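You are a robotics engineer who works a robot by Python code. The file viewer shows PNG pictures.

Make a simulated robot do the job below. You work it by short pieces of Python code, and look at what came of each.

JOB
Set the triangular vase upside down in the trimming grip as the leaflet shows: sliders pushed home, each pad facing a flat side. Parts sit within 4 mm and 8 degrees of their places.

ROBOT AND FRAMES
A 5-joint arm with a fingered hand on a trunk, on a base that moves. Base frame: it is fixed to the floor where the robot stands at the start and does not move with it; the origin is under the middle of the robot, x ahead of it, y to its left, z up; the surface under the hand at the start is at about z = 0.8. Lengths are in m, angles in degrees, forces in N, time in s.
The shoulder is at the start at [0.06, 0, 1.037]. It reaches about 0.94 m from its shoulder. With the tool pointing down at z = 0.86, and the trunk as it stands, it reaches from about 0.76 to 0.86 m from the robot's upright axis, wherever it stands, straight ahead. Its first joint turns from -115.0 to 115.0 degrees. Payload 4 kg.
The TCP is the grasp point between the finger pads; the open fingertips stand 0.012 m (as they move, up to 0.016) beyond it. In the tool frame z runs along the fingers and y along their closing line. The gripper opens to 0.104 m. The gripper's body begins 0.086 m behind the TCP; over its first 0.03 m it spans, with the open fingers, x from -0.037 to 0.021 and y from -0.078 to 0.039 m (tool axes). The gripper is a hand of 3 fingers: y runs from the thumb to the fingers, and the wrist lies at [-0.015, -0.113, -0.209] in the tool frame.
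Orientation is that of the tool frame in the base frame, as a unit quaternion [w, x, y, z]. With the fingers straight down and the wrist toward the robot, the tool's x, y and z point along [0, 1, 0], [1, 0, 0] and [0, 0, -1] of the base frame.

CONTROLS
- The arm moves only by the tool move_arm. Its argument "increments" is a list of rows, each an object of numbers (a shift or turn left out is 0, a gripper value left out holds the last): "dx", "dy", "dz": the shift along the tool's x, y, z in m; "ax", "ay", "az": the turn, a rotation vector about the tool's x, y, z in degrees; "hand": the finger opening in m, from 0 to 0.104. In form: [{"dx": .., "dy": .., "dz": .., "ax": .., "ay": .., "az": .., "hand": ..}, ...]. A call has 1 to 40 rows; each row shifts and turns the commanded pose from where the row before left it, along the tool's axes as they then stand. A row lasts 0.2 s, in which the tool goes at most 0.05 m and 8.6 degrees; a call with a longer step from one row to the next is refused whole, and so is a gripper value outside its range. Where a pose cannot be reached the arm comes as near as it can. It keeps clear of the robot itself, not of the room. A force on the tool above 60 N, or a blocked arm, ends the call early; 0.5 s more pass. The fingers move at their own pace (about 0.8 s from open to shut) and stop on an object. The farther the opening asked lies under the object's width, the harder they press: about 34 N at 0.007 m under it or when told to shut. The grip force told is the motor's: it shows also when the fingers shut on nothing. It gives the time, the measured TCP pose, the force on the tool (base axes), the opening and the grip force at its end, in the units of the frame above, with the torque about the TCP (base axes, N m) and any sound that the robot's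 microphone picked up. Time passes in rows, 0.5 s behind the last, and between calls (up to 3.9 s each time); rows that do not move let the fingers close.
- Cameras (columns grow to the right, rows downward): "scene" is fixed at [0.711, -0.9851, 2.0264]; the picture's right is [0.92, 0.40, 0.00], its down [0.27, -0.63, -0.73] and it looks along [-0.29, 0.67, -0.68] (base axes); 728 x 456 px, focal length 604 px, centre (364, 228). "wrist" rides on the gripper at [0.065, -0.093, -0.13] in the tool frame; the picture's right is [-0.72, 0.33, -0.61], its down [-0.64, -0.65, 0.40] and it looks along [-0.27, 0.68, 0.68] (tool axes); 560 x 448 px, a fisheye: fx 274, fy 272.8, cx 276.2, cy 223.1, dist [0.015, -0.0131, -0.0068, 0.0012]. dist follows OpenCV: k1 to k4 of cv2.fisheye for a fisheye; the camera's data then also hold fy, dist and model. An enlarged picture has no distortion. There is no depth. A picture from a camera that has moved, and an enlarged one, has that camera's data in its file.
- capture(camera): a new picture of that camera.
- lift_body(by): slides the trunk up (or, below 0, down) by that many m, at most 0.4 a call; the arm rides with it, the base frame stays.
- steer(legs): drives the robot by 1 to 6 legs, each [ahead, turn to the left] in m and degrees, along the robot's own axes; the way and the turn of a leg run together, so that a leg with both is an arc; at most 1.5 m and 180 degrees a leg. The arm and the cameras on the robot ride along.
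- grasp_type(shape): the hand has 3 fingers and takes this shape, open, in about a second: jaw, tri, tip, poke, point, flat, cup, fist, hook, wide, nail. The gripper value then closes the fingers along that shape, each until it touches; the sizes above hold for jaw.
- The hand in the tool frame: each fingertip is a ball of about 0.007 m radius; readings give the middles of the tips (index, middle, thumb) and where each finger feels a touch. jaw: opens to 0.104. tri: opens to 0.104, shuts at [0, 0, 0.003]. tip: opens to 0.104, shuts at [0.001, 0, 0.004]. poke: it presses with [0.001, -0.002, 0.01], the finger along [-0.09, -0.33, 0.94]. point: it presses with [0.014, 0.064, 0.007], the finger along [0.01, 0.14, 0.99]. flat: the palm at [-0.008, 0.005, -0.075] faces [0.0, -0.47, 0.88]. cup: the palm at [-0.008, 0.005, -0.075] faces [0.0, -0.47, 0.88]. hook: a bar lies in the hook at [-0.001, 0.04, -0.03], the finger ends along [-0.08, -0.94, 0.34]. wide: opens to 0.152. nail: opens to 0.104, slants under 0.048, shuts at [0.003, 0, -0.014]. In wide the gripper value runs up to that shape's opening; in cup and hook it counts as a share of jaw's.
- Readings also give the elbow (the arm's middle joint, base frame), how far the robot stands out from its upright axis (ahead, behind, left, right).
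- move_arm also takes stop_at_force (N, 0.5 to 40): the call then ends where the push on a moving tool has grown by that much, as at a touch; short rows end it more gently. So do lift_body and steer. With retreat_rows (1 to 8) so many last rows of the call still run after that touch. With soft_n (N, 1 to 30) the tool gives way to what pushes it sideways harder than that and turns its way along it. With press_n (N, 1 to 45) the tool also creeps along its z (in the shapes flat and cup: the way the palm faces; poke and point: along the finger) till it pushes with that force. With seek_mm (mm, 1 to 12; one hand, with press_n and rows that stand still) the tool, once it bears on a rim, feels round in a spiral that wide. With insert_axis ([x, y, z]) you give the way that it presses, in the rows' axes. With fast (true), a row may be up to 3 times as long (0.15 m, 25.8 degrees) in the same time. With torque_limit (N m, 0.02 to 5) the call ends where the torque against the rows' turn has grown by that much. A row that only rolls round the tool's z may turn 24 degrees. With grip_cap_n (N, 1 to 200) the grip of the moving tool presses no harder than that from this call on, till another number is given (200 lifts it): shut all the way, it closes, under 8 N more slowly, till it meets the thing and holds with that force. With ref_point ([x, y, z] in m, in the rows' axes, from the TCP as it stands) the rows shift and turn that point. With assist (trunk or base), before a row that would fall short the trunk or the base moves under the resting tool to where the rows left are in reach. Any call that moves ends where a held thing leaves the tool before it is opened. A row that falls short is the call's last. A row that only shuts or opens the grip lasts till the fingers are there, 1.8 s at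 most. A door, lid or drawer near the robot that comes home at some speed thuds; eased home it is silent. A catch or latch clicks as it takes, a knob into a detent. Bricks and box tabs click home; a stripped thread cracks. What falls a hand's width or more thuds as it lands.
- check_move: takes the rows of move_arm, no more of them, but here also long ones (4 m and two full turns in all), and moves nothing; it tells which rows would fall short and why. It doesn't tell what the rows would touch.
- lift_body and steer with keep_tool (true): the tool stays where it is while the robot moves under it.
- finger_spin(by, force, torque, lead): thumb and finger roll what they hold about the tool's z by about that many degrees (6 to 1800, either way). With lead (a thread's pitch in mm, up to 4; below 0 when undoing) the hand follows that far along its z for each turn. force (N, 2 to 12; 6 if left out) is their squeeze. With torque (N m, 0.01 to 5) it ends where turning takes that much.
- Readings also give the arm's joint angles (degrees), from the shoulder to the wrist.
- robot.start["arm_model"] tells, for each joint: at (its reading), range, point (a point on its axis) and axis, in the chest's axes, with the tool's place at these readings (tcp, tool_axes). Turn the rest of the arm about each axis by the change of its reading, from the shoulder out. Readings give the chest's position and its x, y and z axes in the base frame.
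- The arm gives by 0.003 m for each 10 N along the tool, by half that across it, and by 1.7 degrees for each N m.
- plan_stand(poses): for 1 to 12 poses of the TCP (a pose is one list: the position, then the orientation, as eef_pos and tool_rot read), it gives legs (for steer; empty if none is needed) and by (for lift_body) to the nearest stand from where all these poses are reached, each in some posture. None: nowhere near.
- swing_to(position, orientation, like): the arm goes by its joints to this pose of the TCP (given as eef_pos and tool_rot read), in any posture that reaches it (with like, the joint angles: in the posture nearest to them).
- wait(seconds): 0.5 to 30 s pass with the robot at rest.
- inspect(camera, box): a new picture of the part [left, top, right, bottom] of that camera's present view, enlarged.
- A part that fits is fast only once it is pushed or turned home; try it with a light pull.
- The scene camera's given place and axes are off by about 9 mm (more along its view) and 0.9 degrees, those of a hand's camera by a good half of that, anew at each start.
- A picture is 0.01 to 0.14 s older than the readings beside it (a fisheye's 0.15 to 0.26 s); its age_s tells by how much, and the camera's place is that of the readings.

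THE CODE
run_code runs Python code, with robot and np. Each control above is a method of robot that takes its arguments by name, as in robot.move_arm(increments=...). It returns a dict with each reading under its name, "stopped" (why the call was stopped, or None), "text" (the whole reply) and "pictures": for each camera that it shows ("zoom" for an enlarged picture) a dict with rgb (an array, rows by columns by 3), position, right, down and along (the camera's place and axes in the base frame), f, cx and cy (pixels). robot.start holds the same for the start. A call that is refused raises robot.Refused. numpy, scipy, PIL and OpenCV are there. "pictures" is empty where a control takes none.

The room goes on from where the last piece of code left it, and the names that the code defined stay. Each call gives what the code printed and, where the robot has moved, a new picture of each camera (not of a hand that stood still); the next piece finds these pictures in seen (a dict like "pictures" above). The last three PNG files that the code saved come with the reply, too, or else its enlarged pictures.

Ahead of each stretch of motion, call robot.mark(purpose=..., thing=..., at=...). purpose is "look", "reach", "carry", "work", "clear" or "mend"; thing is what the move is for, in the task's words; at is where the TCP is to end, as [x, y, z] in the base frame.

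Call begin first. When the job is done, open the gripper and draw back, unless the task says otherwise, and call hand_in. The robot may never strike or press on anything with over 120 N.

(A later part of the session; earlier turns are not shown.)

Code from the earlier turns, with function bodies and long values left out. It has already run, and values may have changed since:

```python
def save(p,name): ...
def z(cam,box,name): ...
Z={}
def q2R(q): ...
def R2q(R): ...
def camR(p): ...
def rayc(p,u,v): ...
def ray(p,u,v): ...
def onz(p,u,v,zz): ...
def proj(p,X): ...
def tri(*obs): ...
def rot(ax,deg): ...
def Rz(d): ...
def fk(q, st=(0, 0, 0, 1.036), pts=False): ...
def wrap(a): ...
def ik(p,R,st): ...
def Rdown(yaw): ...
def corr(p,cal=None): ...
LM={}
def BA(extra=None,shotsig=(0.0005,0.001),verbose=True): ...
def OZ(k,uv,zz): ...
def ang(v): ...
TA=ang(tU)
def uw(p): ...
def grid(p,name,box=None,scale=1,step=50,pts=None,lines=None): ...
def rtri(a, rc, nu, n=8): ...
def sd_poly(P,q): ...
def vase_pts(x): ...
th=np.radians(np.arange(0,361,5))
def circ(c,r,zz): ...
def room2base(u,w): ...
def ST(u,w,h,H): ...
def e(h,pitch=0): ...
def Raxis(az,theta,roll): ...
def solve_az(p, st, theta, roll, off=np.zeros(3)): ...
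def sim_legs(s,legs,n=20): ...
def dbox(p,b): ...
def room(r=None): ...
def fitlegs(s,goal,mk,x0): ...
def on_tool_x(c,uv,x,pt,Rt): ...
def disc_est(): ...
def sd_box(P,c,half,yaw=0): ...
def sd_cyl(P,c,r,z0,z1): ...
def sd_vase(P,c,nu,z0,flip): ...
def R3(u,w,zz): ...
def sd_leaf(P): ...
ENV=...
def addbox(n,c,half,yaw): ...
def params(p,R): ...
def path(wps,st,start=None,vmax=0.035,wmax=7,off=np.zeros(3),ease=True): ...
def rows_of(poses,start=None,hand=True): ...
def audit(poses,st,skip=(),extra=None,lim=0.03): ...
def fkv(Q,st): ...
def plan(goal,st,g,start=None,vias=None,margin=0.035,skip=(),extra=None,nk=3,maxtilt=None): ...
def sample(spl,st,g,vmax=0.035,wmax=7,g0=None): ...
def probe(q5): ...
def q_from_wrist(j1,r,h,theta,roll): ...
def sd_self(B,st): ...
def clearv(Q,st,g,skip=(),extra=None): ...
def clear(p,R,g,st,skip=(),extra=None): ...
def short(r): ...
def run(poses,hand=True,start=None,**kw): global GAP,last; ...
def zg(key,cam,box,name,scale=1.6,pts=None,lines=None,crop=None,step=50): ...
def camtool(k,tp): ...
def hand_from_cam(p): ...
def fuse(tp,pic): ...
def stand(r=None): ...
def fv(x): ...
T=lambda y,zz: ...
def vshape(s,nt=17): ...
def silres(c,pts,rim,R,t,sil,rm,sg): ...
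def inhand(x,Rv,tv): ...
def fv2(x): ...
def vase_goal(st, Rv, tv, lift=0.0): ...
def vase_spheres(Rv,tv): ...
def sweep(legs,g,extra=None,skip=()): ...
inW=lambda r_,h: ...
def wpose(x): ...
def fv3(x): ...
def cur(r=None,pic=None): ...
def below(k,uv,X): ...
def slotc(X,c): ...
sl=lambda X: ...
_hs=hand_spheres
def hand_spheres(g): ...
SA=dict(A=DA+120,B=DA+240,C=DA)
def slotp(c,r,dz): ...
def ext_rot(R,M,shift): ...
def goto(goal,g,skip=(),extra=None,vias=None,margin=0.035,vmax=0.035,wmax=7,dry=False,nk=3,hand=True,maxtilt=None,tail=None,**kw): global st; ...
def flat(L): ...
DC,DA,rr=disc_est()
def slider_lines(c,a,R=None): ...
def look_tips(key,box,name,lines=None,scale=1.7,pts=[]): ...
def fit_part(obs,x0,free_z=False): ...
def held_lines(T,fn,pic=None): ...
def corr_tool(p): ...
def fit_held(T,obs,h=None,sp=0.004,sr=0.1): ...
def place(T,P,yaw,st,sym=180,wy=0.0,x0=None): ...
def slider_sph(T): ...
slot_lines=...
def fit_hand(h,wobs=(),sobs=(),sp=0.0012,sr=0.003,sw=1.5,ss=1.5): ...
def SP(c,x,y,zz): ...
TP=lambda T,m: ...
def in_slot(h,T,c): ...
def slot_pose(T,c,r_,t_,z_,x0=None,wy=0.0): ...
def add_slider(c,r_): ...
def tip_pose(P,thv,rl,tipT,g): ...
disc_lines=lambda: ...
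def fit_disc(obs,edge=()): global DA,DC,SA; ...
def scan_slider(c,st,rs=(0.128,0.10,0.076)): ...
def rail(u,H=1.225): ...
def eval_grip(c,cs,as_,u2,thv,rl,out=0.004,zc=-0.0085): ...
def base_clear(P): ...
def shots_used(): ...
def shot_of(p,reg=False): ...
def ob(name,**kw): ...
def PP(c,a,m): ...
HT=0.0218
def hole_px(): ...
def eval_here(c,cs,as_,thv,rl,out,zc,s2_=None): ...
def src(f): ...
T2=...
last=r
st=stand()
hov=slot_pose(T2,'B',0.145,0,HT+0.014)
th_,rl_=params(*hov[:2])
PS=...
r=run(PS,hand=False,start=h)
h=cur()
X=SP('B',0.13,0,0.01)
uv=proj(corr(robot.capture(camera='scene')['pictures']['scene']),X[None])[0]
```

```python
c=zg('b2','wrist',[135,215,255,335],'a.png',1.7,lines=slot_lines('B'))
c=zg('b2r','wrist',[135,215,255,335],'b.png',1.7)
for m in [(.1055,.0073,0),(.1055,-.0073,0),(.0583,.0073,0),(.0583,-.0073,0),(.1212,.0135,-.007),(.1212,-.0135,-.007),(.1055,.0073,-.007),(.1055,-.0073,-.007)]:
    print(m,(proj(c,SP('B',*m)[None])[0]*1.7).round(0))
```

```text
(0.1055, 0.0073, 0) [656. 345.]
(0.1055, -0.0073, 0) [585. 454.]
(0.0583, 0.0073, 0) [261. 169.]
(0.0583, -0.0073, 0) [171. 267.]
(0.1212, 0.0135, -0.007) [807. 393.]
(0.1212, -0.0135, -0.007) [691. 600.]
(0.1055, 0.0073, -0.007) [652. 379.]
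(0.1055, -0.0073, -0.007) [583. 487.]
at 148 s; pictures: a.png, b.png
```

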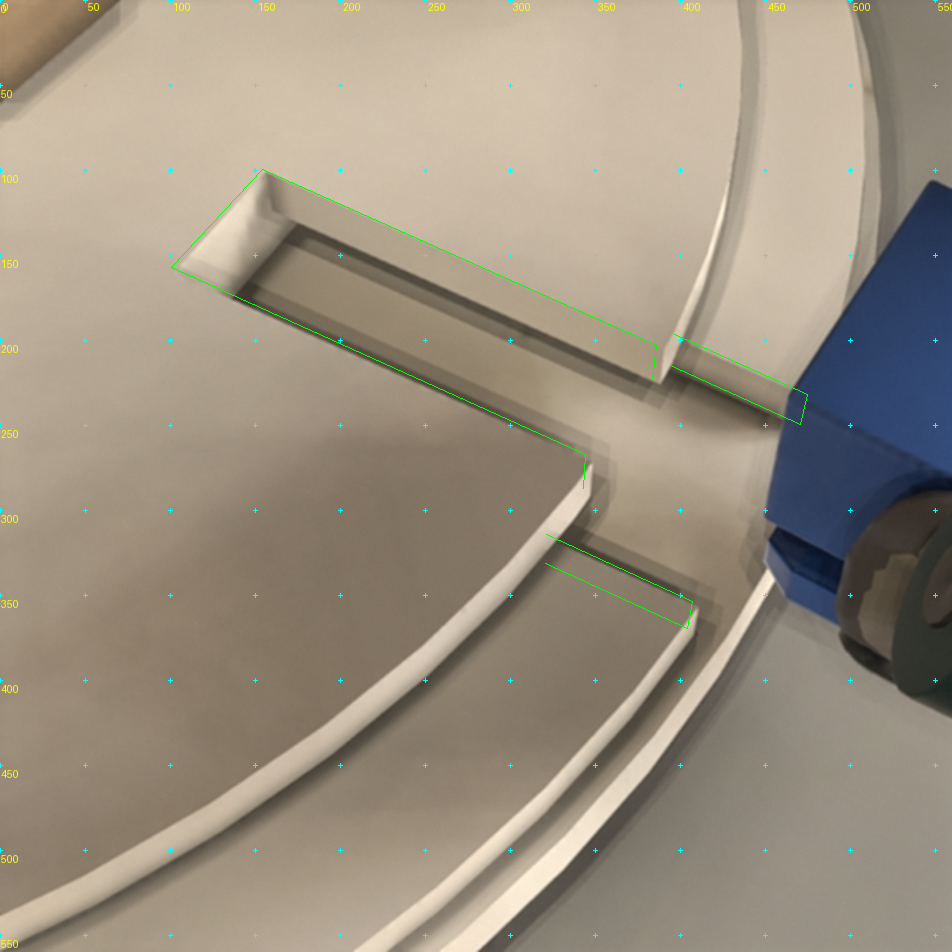

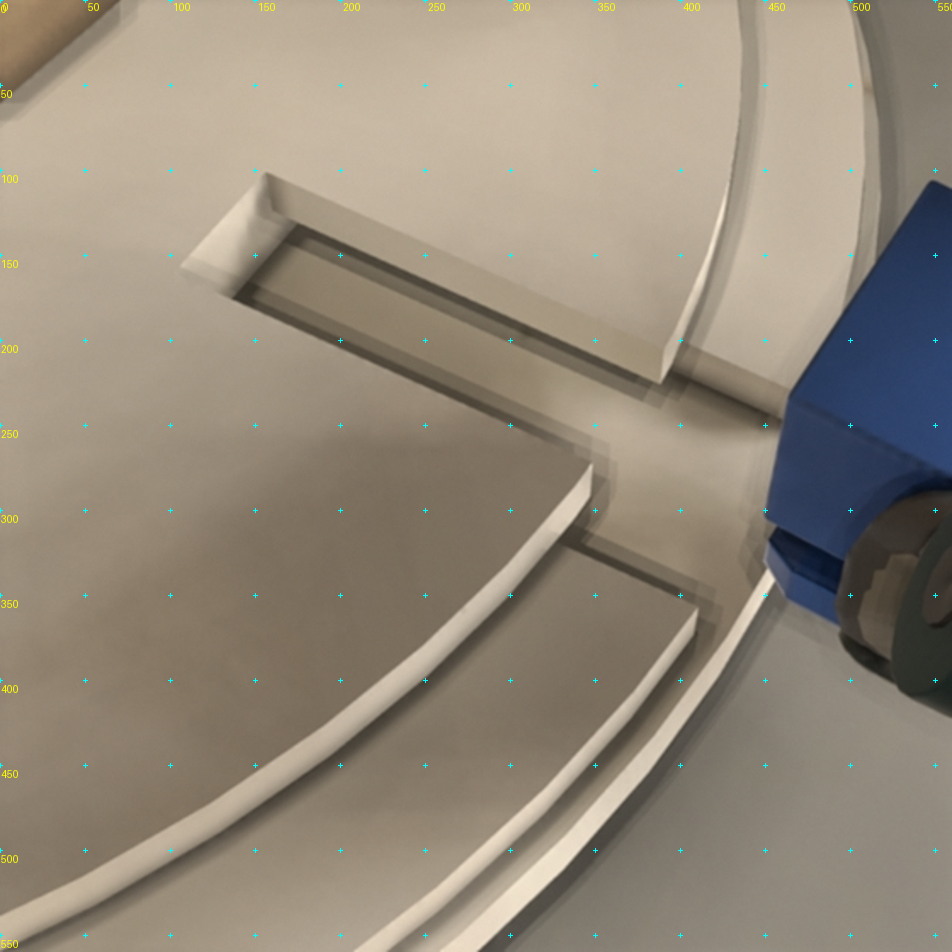

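```python
S17=lambda x,y:(x/1.7,y/1.7)
h=fit_hand(cur(),[('b2r',SP('B',*m),S17(*uv)) for m,uv in [((.0583,.0073,0),(266,172)),((.0583,-.0073,0),(180,266)),((.1055,-.0073,0),(592,463)),((.1055,.0073,-.007),(662,383)),((.1212,-.0135,-.007),(697,608)),((.1055,-.0073,-.007),(590,494))]])
in_slot(h,T2,'B')
x0=params(*h)
PS=[slot_pose(T2,'B',r_,0,HT+z_,x0) for r_,z_ in [(0.141,0.009),(0.136,0.004),(0.131,0.001),(0.127,0.0003)]]
audit(PS,st,extra=slider_sph(T2))
for p_,R_,_ in PS: print((np.array(last['fingertips'])@R_.T+p_)[:,2]-0.007-DC[2])
```

```text
hand corr mm [1.  1.3 0.1] deg [-0.02  0.02  0.1 ] res [ 1. -0. -2.  3.  0. -2. -2.  1.  1. -0.  0. -1.]
slider top centre (r,t,z) mm [143.9   0.1  35.9] yaw -2.9 tilt [-0.2  0.1]
4 rows; joint margin 34.1 (0, array([-20.,  57., 113., -34.,  40.])) near: {'table': (0.0169, 3), 'disc': (-0.0068, 3)}
[0.0173 0.0108 0.0169]
[0.0123 0.0058 0.0119]
[0.0093 0.0028 0.0089]
[0.0086 0.0021 0.0082]
at 148 s; pictures: none, as the robot has not moved
```

```python
r=run(PS,hand=False,start=h,stop_at_force=2.5)
in_slot(cur(),T2,'B')
c=zg('b3','wrist',[165,205,305,345],'a.png',1.7,lines=held_lines(T2,slider_lines)+slot_lines('B'))
hh=cur()
c=zg('b3s','scene',[int(uv[0]-40),int(uv[1]-25),int(uv[0]+40),int(uv[1]+25)] if False else [432,317,512,367],'b.png',1.4,lines=slider_lines(hh[0]+hh[1]@T2[0],0,hh[1]@T2[1])+slot_lines('B'))
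```

```text
{'stopped': None, 'clock': 149.5, 'eef_pos': [0.6116, -0.1019, 0.8472], 'wrist_force': [-0.8, -0.4, 1.4], 'torque': [0.0, -0.03, -0.01], 'finger_gap': 0.0225, 'finger_force': 12.0, 'fingertips': [[0.0056, 0.0169, 0.0045], [-0.0102, 0.0174, 0.0038], [0.0013, -0.0197, 0.003]], 'joint angles': [-21.0, 58.6, 0.0, 111.0, 0.0, -34.1, 40.3], 'chest position': [-0.0061, -0.0812, 1.2262]} ['touch: [[0.0064, 0.0133, 0.004], [-0.0103, 0.0122, 0.0044], [0.0002, -0.0157, 0.0035]]', "joints allow a turn about the tool's z of: [0.0, 0.0]"]
pos err mm [-2.  -1.  -0.3] rot err [ 0.26 -0.26 -0.39]
slider top centre (r,t,z) mm [129.   -1.1  21.8] yaw -2.1 tilt [ 0.4 -0.1]
at 150 s; pictures: scene, wrist, a.png, b.png
```

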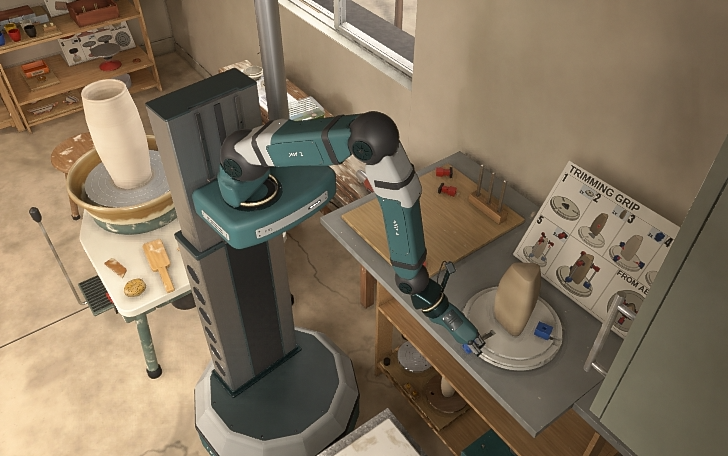

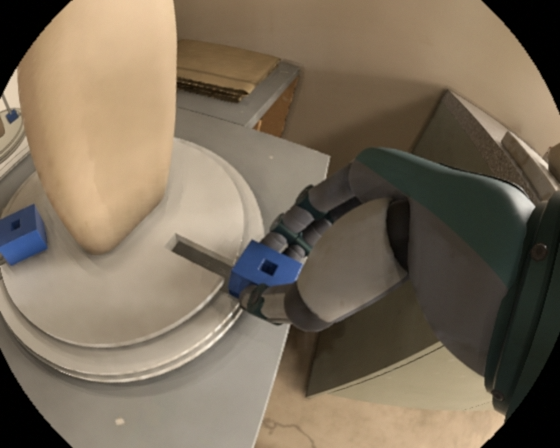

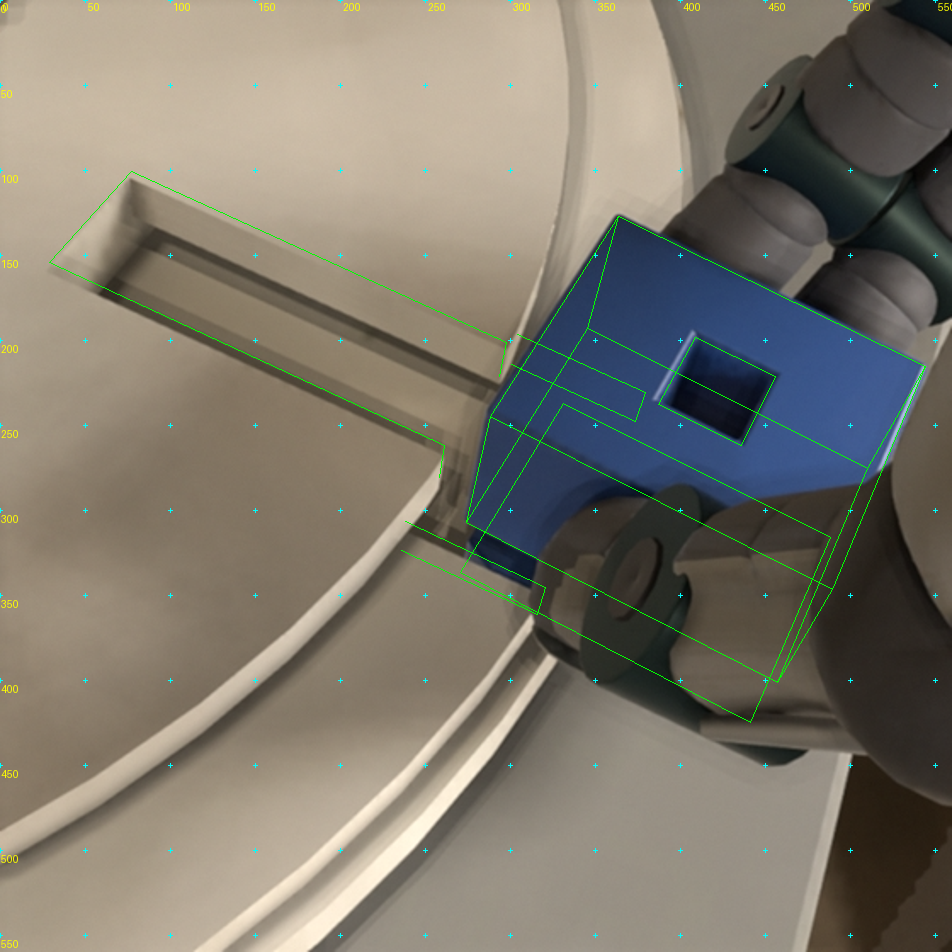

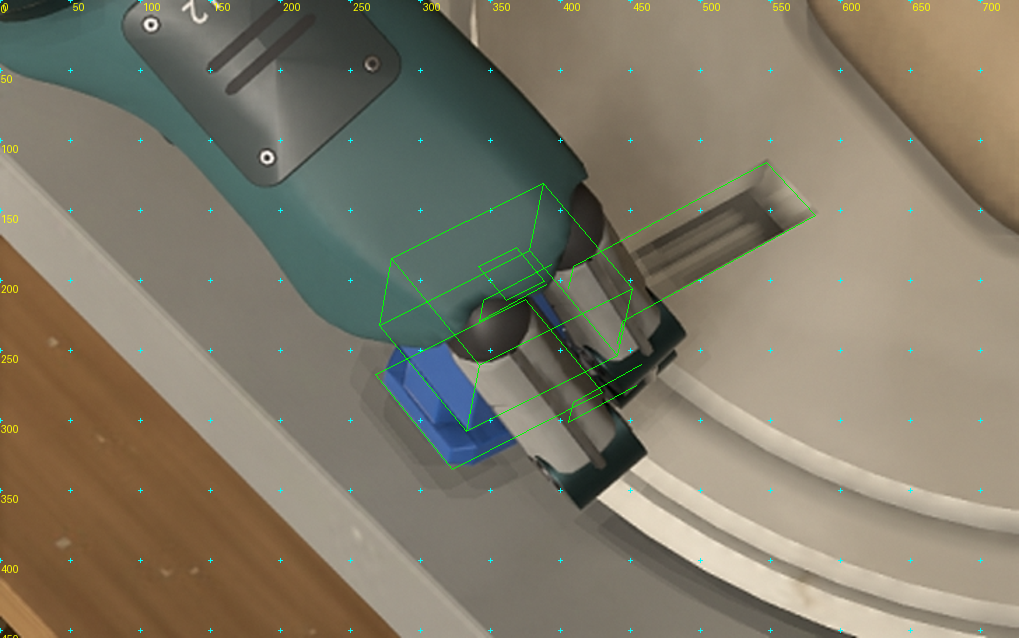

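```python
h=fit_hand(cur(),[('b3',SP('B',*m),S17(*uv_)) for m,uv_ in [((.0583,.0073,0),(131,179)),((.0583,-.0073,0),(51,270)),((.1055,-.0073,0),(441,457)),((.1055,.0073,-.007),(500,386))]])
in_slot(h,T2,'B');z0=slotc(h[0]+h[1]@T2[0],'B')[2]/1000
robot.mark(purpose='work',thing='blue slider',at=[float(x) for x in slot_pose(T2,'B',0.076,0,HT,x0)[0]])
PS=[slot_pose(T2,'B',r_,0,z0+0.0004,x0) for r_ in list(np.arange(0.124,0.083,-0.005))+[0.081,0.0785,0.076,0.074,0.0725]]
r=run(PS,hand=False,start=h,stop_at_force=4.5)
hh=cur();in_slot(hh,T2,'B')
c=zg('b4','wrist',[165,175,335,345],'a.png',1.7,lines=held_lines(T2,slider_lines)+slot_lines('B')+disc_lines())
c=zg('b4s','scene',[440,280,584,370],'b.png',1.4,lines=slider_lines(hh[0]+hh[1]@T2[0],0,hh[1]@T2[1])+disc_lines())
```

```text
hand corr mm [ 0.1 -0.4  0.5] deg [-0.02  0.01  0.08] res [ 0.  0. -1.  1.  2. -1. -0. -0.]
slider top centre (r,t,z) mm [129.3  -0.7  22.3] yaw -2.0 tilt [ 0.3 -0.1]
{'stopped': "stopped in row 14: the force on the tool changed by as much as was asked; the commanded pose now lies on the row's line, as far along as the tool got", 'clock': 153.0, 'eef_pos': [0.6419, -0.0589, 0.8482], 'wrist_force': [-1.2, -2.5, -0.3], 'torque': [0.0, 0.04, -0.03], 'finger_gap': 0.0223, 'finger_force': 11.9, 'fingertips': [[0.0056, 0.0169, 0.0045], [-0.0112, 0.017, 0.0041], [-0.0004, -0.0205, 0.0025]], 'joint angles': [-25.3, 60.2, 0.0, 104.2, 0.0, -28.4, 39.9], 'chest position': [-0.0062, -0.0816, 1.2262]} ['touch: [[0.0062, 0.0133, 0.0042], [-0.0099, 0.0118, 0.0038], [0.0005, -0.0154, 0.0027]]', "joints allow a turn about the tool's z of: [0.0, 0.0]", "stopped in row 14: the force on the tool changed by as much as was asked; the commanded pose now lies on the row's line, as far along as the tool got"]
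pos err mm [-2.3 -2.4  0.1] rot err [-0.01  0.27 -0.08]
slider top centre (r,t,z) mm [75.8 -0.5 22.8] yaw 2.7 tilt [-0.2  0.2]
at 153 s; pictures: scene, wrist, a.png, b.png
```

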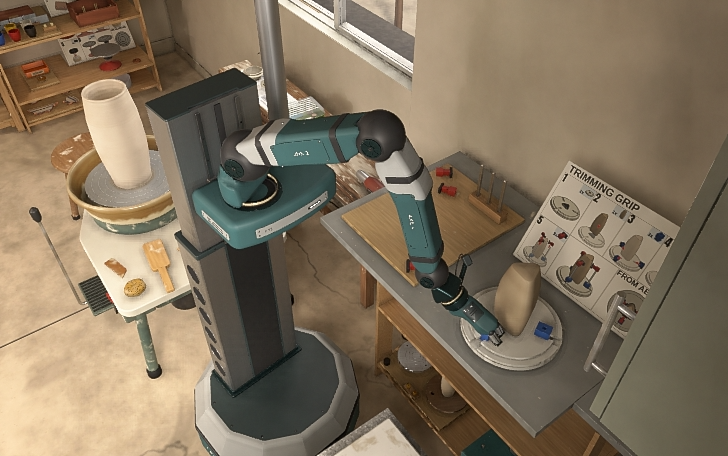

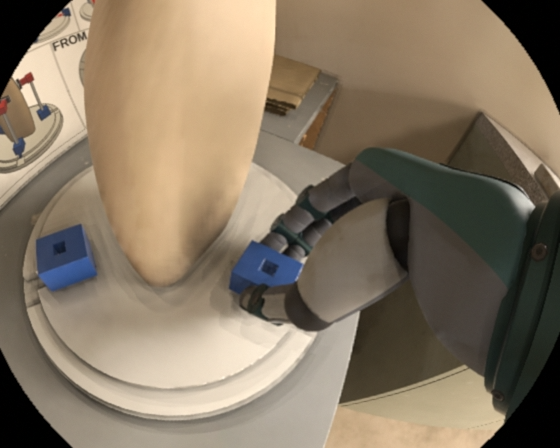

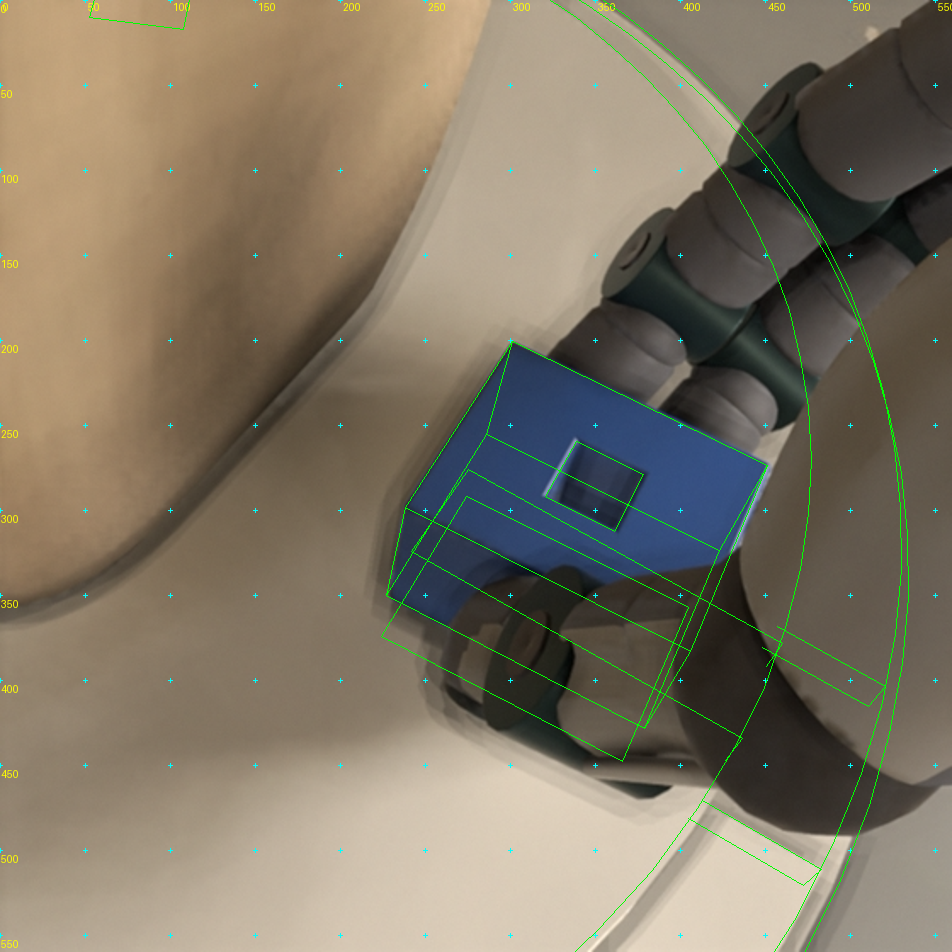

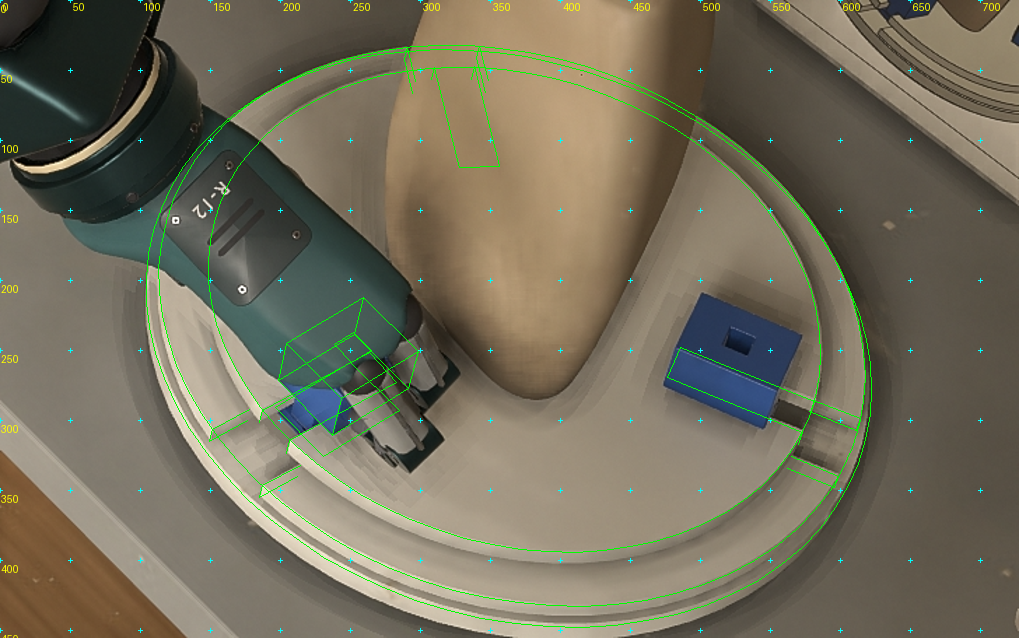

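```python
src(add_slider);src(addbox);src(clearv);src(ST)
print({k:ENV[k] for k in ('rod1','rack','vase','slA','leaf')})
print(uw(LM['rod1']),uw(LM['rod2']),uw(LM['rod3']))
```

```text
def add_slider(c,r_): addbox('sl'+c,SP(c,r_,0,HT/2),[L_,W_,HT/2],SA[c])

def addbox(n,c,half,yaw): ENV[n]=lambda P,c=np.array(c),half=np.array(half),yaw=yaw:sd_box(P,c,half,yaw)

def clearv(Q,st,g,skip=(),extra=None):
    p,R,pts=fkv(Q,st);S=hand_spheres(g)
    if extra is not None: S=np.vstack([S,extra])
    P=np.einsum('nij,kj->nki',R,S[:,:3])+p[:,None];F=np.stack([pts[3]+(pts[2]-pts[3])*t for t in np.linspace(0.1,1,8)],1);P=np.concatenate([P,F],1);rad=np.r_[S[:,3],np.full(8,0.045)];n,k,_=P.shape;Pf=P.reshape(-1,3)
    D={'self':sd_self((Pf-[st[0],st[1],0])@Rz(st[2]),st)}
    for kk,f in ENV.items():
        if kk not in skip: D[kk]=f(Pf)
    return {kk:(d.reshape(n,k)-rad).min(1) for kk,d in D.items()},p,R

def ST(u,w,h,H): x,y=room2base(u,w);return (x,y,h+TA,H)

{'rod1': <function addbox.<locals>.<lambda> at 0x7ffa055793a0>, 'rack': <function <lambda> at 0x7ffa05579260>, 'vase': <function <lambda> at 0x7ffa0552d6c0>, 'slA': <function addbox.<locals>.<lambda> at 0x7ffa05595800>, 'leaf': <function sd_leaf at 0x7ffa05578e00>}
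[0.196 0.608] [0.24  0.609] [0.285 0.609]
at 153 s; pictures: none, as the robot has not moved
```

```python
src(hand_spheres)
add_slider('B',0.076)
RODL=0.14;GT=np.array([-0.0022,-0.001,0.0035])   # where a thin rod nests in the jaw
def rodscan(rod,c,Sp,Sq,ths=range(25,56,5),top=6):
    Pp=LM[rod]-[0,0,0.010];Pq=SP(c,0.076,0,HT-0.022+RODL-0.010);out=[]
    for t_ in ths:
        for r_ in range(-45,46,3):
            R=solve_az(Pp,Sp,t_,r_,GT)[1];sk=(ang(R[:,1])-TA+45)%90-45;inc=np.degrees(np.arcsin(R[2,1]))
            if abs(sk)>1.6: continue
            R2=solve_az(Pq,Sq,t_,r_,GT)[1];ye=(ang(R2[:,1])-sk-SA[c]+45)%90-45
            c1,q1,m1=clear(Pp-R@GT,R,0.03,Sp,skip=(rod,));c2_,q2,m2=clear(Pq-R2@GT,R2,0.02,Sq)
            f=lambda d:{k:round(v,3) for k,v in d.items() if v<0.025}
            print(rod,c,t_,r_,'skew %.1f inc %.1f xinc %.1f yawerr %.1f'%(sk,inc,np.degrees(np.arcsin(R[2,0])),ye),round(m1),f(c1),round(m2),f(c2_))
rodscan('rod1','A',st,st)
rodscan('rod2','C',rail(0.34),rail(0.05))
rodscan('rod3','B',rail(-0.04),rail(0.34))
```

```text
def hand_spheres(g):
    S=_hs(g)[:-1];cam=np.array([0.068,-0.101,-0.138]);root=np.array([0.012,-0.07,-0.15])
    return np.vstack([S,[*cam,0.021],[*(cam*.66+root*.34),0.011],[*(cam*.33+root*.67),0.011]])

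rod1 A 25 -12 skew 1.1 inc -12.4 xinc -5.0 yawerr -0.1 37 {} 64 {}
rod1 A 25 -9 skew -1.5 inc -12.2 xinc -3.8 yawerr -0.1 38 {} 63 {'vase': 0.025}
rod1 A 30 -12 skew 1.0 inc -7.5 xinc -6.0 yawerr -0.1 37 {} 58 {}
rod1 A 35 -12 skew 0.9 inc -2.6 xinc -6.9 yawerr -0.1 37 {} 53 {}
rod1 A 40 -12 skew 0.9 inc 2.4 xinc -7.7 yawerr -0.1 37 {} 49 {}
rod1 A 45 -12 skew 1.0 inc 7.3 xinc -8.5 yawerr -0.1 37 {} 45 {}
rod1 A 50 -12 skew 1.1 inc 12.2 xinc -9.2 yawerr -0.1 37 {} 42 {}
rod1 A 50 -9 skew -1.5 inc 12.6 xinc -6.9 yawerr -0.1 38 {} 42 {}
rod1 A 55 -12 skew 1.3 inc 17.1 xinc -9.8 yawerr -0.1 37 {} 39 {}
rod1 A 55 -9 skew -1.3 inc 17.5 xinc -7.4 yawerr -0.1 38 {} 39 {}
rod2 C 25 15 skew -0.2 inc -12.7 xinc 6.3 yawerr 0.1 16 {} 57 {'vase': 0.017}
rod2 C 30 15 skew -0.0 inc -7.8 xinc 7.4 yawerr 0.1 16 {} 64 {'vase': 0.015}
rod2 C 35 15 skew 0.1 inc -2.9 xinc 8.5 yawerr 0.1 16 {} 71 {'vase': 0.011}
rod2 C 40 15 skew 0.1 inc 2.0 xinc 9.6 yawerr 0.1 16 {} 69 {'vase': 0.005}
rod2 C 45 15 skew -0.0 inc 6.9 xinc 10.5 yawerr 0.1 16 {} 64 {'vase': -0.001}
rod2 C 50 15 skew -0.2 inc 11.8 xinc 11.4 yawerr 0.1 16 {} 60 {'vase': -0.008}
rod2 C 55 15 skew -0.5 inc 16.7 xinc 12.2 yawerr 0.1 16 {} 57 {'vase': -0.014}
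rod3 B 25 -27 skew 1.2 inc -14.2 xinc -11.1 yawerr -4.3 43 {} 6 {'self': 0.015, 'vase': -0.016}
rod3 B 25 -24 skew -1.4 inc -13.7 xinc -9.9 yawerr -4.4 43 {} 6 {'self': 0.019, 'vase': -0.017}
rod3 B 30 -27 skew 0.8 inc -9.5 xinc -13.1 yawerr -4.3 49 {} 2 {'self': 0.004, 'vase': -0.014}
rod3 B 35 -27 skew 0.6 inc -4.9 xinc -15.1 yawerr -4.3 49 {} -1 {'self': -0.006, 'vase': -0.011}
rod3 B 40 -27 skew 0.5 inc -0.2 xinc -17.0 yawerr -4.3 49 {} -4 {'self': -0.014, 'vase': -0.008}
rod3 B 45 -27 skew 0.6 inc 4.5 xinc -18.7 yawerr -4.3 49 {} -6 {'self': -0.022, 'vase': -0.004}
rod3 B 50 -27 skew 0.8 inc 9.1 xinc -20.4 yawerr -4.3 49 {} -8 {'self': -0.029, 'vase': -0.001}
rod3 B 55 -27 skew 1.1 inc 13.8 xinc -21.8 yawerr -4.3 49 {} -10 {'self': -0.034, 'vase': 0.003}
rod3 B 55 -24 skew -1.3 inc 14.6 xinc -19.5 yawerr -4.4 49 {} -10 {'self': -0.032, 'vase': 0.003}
at 153 s; pictures: none, as the robot has not moved
```

```python
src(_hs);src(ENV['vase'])
print(hand_spheres(0.012).round(3))
for z_ in (0.86,0.9,0.93,0.96,0.98,1.0,1.015,1.03):
    print(z_,[round(float(ENV['vase'](SP('B',0.076,t_,z_-DC[2])[None])[0]),4) for t_ in (-0.04,-0.02,0,0.02,0.04)])
```

```text
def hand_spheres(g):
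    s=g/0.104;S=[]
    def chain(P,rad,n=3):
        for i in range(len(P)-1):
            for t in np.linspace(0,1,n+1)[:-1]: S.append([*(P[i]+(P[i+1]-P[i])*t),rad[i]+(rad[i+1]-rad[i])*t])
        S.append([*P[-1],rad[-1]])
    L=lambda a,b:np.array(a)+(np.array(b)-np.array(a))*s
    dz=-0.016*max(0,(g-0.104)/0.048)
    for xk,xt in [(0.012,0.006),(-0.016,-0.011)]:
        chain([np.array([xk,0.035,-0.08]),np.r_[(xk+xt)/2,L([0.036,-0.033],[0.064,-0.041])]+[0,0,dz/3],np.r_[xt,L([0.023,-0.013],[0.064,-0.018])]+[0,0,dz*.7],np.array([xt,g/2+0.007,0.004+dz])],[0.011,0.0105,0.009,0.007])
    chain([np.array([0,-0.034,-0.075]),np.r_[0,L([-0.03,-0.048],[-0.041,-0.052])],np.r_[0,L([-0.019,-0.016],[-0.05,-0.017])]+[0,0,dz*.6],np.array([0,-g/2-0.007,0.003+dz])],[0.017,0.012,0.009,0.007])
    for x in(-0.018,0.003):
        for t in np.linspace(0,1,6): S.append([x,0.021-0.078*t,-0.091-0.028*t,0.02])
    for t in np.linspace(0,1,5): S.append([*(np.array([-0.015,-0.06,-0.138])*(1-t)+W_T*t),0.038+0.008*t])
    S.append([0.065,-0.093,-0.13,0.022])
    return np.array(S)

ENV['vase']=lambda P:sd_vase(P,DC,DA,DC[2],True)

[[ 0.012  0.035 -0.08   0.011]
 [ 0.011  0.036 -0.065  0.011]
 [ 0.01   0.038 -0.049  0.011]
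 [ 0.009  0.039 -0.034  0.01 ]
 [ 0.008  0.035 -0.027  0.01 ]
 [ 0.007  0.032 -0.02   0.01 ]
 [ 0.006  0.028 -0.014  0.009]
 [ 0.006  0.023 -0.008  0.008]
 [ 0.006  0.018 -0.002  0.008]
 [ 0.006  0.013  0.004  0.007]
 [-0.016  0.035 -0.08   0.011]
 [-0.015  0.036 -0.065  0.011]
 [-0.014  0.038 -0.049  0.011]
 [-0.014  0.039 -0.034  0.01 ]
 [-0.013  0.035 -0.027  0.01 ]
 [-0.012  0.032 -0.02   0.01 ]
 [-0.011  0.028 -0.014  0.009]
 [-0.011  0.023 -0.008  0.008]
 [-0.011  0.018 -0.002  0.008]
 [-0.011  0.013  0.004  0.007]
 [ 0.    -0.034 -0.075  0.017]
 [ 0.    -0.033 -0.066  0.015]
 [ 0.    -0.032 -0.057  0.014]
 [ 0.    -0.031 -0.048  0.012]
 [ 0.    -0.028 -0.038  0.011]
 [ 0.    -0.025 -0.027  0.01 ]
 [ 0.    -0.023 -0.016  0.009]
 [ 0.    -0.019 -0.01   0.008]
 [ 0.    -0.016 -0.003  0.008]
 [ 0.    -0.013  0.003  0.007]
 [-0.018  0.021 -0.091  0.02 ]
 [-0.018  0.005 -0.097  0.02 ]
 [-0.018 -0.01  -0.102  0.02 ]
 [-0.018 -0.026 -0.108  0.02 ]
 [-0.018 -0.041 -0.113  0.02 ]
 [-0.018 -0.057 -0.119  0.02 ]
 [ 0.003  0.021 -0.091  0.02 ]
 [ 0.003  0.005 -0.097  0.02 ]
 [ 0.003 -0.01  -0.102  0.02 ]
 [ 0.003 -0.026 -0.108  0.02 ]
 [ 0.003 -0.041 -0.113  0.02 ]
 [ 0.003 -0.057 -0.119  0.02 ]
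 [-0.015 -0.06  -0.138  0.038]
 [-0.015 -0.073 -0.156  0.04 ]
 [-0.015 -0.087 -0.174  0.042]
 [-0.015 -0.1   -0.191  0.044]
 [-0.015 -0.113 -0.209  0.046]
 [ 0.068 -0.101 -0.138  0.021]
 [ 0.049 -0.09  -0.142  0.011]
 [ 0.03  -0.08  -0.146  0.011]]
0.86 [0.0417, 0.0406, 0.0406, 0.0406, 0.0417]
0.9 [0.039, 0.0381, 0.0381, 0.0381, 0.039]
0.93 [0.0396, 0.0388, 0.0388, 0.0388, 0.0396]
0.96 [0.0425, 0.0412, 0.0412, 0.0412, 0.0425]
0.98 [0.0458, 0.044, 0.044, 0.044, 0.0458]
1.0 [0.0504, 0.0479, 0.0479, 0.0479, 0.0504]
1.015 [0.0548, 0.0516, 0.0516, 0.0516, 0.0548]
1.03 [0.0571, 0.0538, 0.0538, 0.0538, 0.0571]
at 153 s; pictures: none, as the robot has not moved
```

```python
GT=np.array([-0.0025,-0.001,0.0035])
h=cur();st=stand();GAP=0.036
Pp=LM['rod1']-[0,0,0.010];thv,rl=37.5,-11
pg,Rg,_=tip_pose(Pp,thv,rl,GT,0.036)
t0,r0=params(*h)
W=[(h[0]+[0,0,0.02]+0.003*e(SA['B']),t0,r0,0.036),(h[0]+[0,0,0.06]+0.02*e(SA['B']),t0,r0-2,0.036),(R3(0.42,0.36,0.99),40,20,0.036),(R3(0.24,0.55,1.01),thv,rl+5,0.036),(pg+[0,0,0.042],thv,rl,0.036)]
PS=path(W,st,start=h,vmax=0.04)
audit(PS,st,lim=0.04);print(robot.check_move(increments=rows_of(PS,h,hand=False))['text'][:100])
for p_,R_,_ in PS[::2]: print(uw(p_),p_[2].round(3),np.round(params(p_,R_)),{k:round(v,3) for k,v in clear(p_,R_,0.036,st)[0].items() if v<0.04})
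```

```text
19 rows; joint margin 25.2 (6, array([-38.,  34., 122., -17.,  24.])) near: {'disc': (0.0154, 0), 'rod1': (0.0304, 17), 'rod2': (0.0381, 17), 'vase': (0.0196, 5), 'slB': (0.0056, 0)}
every row is in reach
fingertips at the last pose, as now bent (base frame): [[0.48, 0.442, 0.987], 
[0.584 0.277] 0.862 [44. 40.] {'disc': 0.015, 'vase': 0.026, 'slB': 0.006}
[0.575 0.258] 0.921 [44. 37.] {}
[0.518 0.287] 0.96 [42. 30.] {'vase': 0.02}
[0.459 0.328] 0.981 [41. 24.] {'vase': 0.038}
[0.406 0.372] 0.992 [40. 18.] {}
[0.36  0.417] 1.0 [39. 11.] {}
[0.314 0.466] 1.006 [38.  4.] {}
[0.265 0.52 ] 1.009 [38. -3.] {}
[0.217 0.578] 1.005 [37. -9.] {'rod1': 0.039, 'rod2': 0.038}
[0.193 0.609] 0.993 [ 37. -11.] {'rod1': 0.031}
at 153 s; pictures: scene, wrist
```

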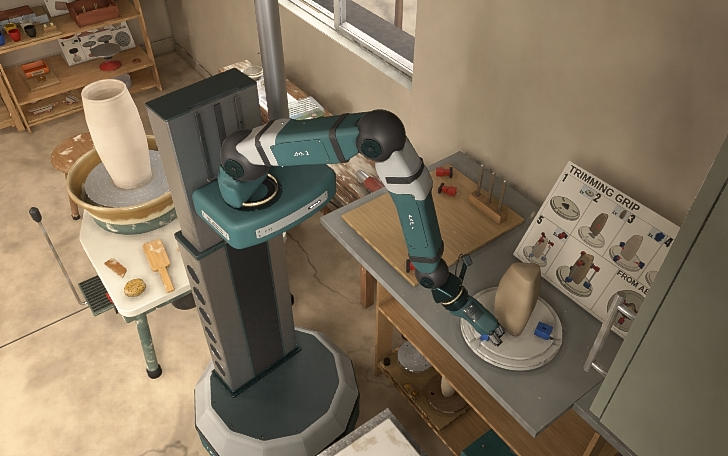

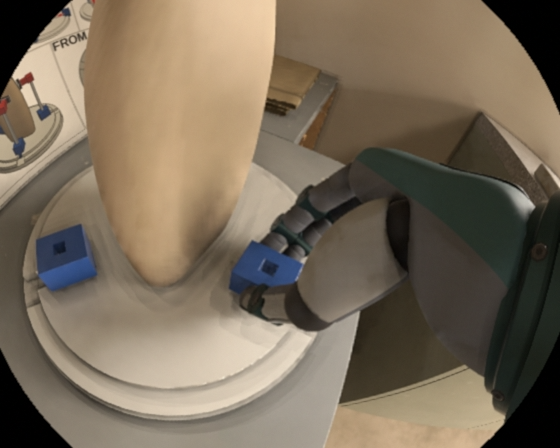

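```python
c=zg('hA','wrist',[20,210,114,304],'a.png',1.7,lines=slider_lines(SP('A',0.076,0,HT),SA['A'])[:3])
c=zg('hB','wrist',[222,222,316,316],'b.png',1.7)
print([ (proj(c,(h[0]+h[1]@TP(T2,m))[None])[0]*1.7).round(0) for m in [(.0044,.0044,0),(-.0044,.0044,0),(-.0044,-.0044,0),(.0044,-.0044,0)]])
```

```text
[array([567., 426.]), array([439., 363.]), array([380., 469.]), array([512., 535.])]
at 153 s; pictures: a.png, b.png
```

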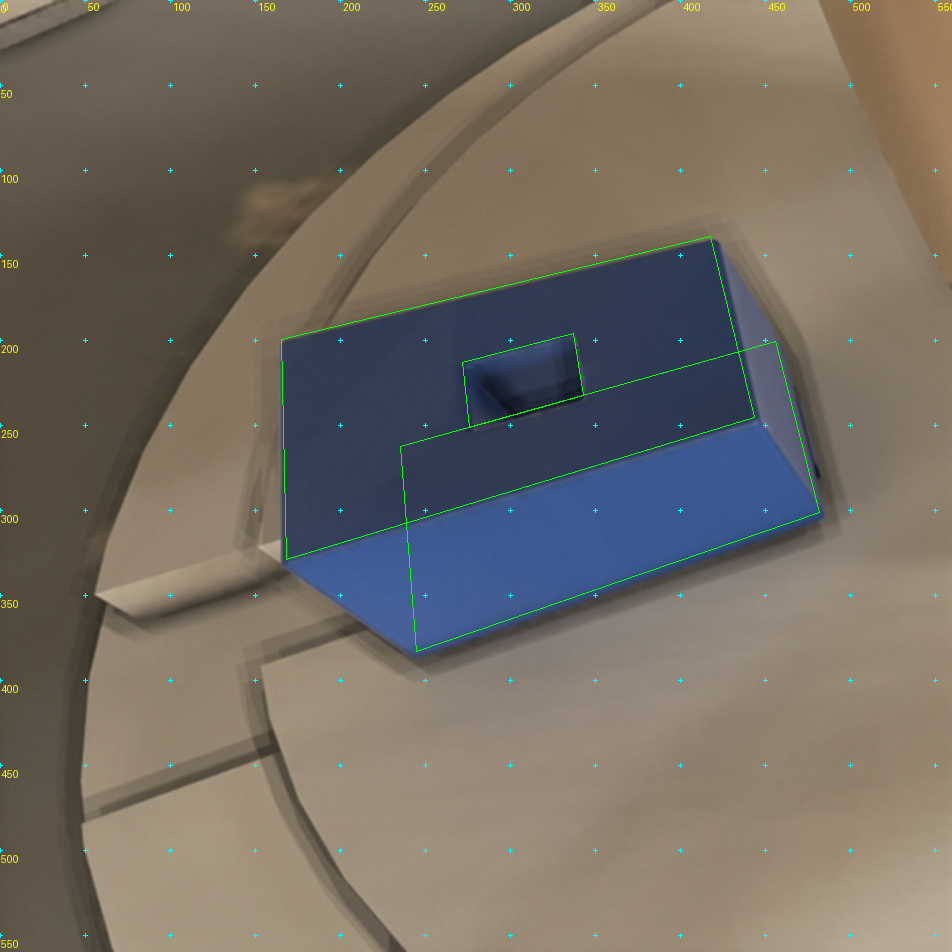

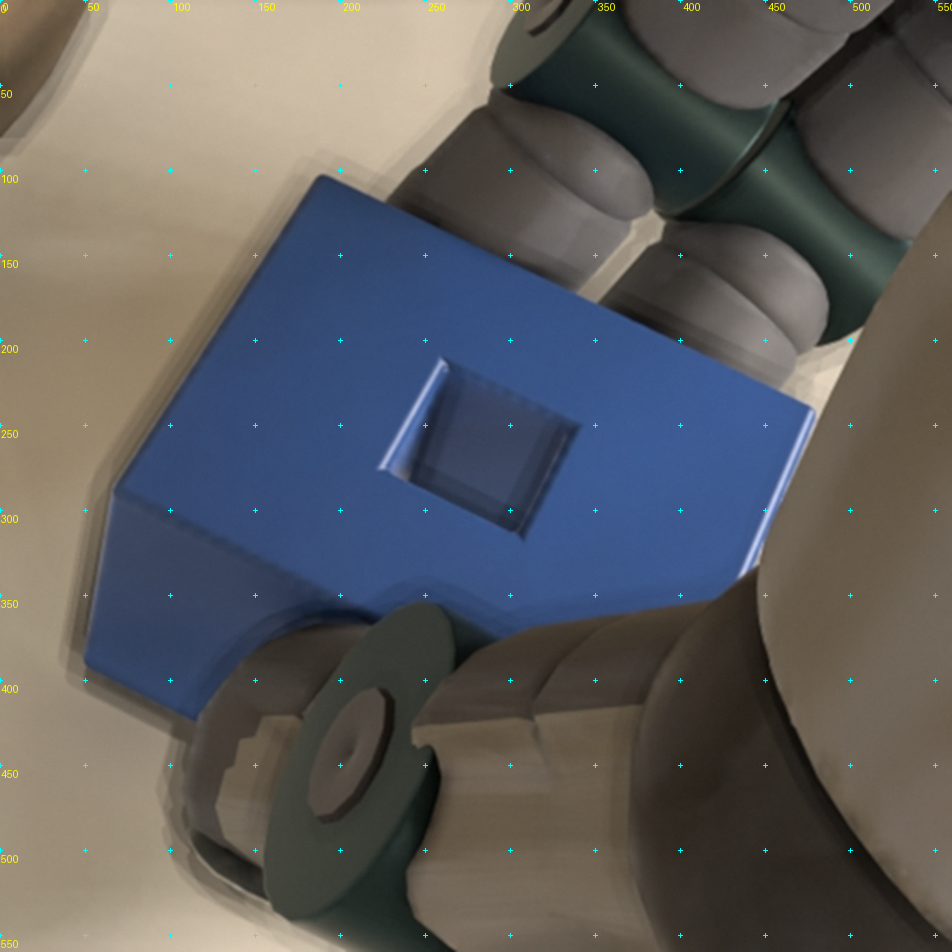

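```python
W=[(h[0]+[0,0,0.02]+0.004*e(SA['B']),t0,r0,0.036),(h[0]+[0,0,0.065]+0.03*e(SA['B']),t0,r0-2,0.036),(R3(0.49,0.275,0.97),42,28,0.036),(R3(0.40,0.36,0.995),40,18,0.036),(R3(0.24,0.55,1.01),thv,rl+5,0.036),(pg+[0,0,0.042],thv,rl,0.036)]
PS=path(W,st,start=h,vmax=0.04);audit(PS,st,lim=0.04)
robot.mark(purpose='clear',thing='blue slider',at=[float(x) for x in W[1][0]])
r=robot.move_arm(increments=[dict(hand=0.038)]);last=r;short(r);GAP=0.038
h=cur();PS=path(W,st,start=h,vmax=0.04)
robot.mark(purpose='reach',thing='square rod',at=[float(x) for x in pg])
r=run(PS,hand=False,start=h)
def rod_lines(c,a,R=None,L=None,s=0.004):
    L=L or RODL;R=Rz(a) if R is None else R
    sq=lambda zz:np.array([[-s,-s,zz],[s,-s,zz],[s,s,zz],[-s,s,zz],[-s,-s,zz]])
    return [x@R.T+c for x in [sq(0),sq(-L)]+[np.array([[x,y,0],[x,y,-L]]) for x in(-s,s) for y in(-s,s)]]
RL=sum([rod_lines(LM[k],TA) for k in('rod1','rod2','rod3')],[])
c=look_tips('r1',[170,180,350,360],'a.png',lines=RL)
c=zg('r1s','scene',[430,130,542,240],'b.png',1.4,lines=RL)
```

```text
19 rows; joint margin 20.8 (6, array([-36.,  32., 126., -20.,  24.])) near: {'disc': (0.0156, 0), 'rod1': (0.0305, 17), 'rod2': (0.038, 17), 'vase': (0.0264, 0), 'slB': (0.0056, 0)}
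{'stopped': None, 'clock': 154.7, 'eef_pos': [0.6437, -0.06, 0.8475], 'wrist_force': [0.7, -0.1, 0.7], 'torque': [0.04, 0.01, 0.0], 'finger_gap': 0.0373, 'finger_force': 0.0, 'fingertips': [[0.0066, 0.0267, 0.0039], [-0.0107, 0.026, 0.0037], [-0.0007, -0.0273, 0.0029]], 'joint angles': [-25.3, 60.3, 0.0, 104.1, 0.0, -28.3, 39.9], 'chest position': [-0.0061, -0.0813, 1.2262]} ['mean force: [-0.25, -0.74, 0.17]', 'touch: [-, [-0.0148, 0.0251, 0.0123], -]', "joints allow a turn about the tool's z of: [0.0, 0.0]"]
{'stopped': None, 'clock': 159.0, 'eef_pos': [0.4747, 0.4242, 0.9922], 'wrist_force': [-0.1, -0.1, 0.4], 'torque': [0.0, -0.02, 0.02], 'finger_gap': 0.0373, 'finger_force': 0.0, 'fingertips': [[0.0066, 0.0267, 0.0039], [-0.0107, 0.026, 0.0037], [-0.0007, -0.0273, 0.0029]], 'joint angles': [-74.7, 49.5, 0.0, 83.6, 0.0, 9.6, -11.3], 'chest position': [-0.0061, -0.0812, 1.2262]} ["joints allow a turn about the tool's z of: [0.0, 0.0]"]
pos err mm [-0.5  0.1 -0.7] rot err [-0.19 -0.04  0.27]
at 159 s; pictures: scene, wrist, a.png, b.png
```

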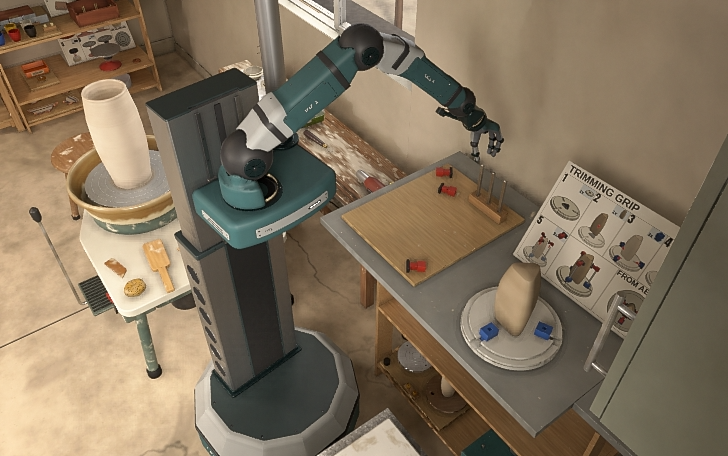

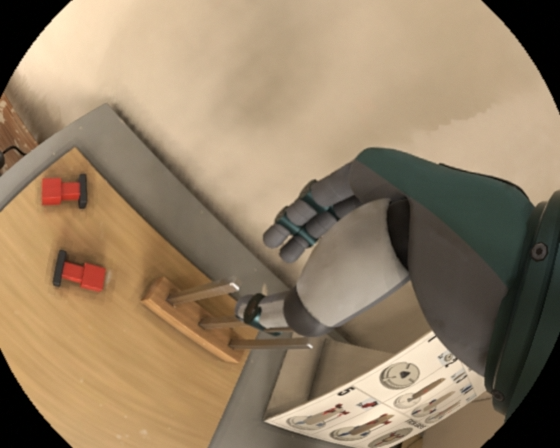

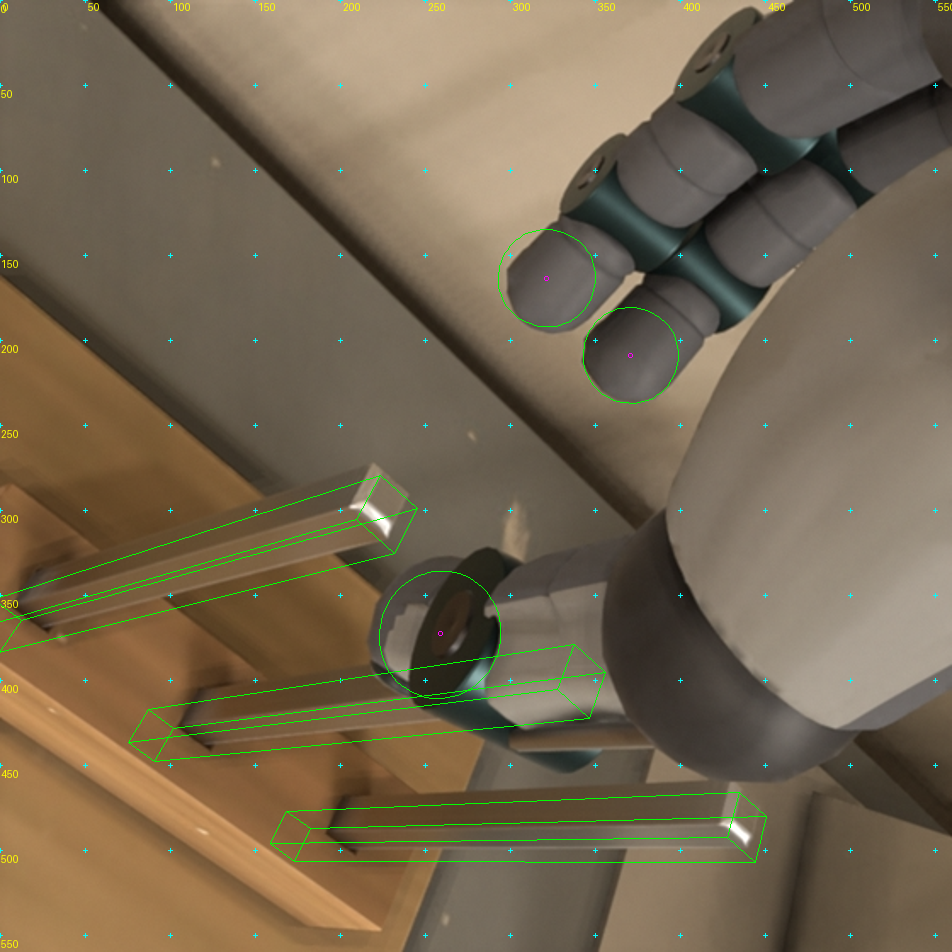

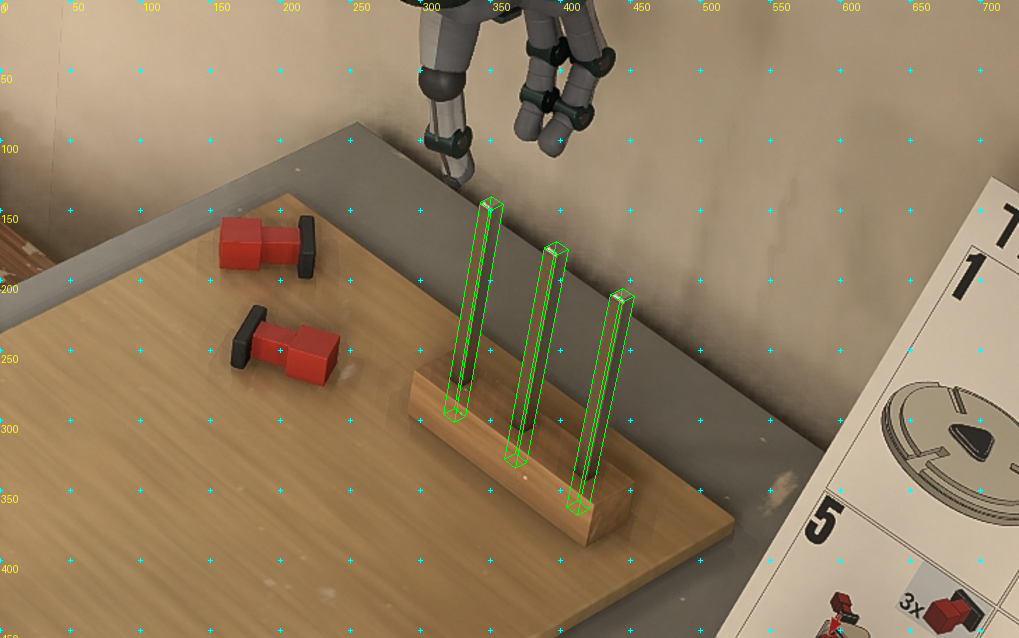

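```python
h=cur()
def circ(X,cpos,rad=0.007):
    d=X-cpos;a=np.cross(d,[0.3,0.5,0.8]);a/=np.linalg.norm(a);b=np.cross(d,a);b/=np.linalg.norm(b);return X+rad*(np.cos(th)[:,None]*a+np.sin(th)[:,None]*b)
SC=corr(Z['r1s'])['position']
def tipc(h): return [circ(h[0]+h[1]@np.array(t),SC) for t in last['fingertips']]
c=zg('r2','wrist',[160,245,254,339],'a.png',1.7)
print((proj(c,LM['rod1'][None])*1.7).round())
c=zg('r2s','scene',[458,136,522,176],'b.png',1.4,lines=tipc(h)+[l for l in RL[::6]])
print((proj(c,np.array(last['fingertips'])@h[1].T+h[0])*1.4).round(),(proj(c,np.array([LM['rod1'],LM['rod2']]))*1.4).round())
c=zg('sB','scene',[464,310,560,370],'c.png',1.4,lines=slider_lines(SP('B',0.076,0,HT),SA['B'])[:3]+slider_lines(SP('C',0.076,0,HT),SA['C'])[:3]+disc_lines())
```

```text
[[804. 367.]]
[[491. 250.]
 [558. 288.]
 [303. 366.]] [[395. 462.]
 [573. 585.]]
at 159 s; pictures: a.png, b.png, c.png
```

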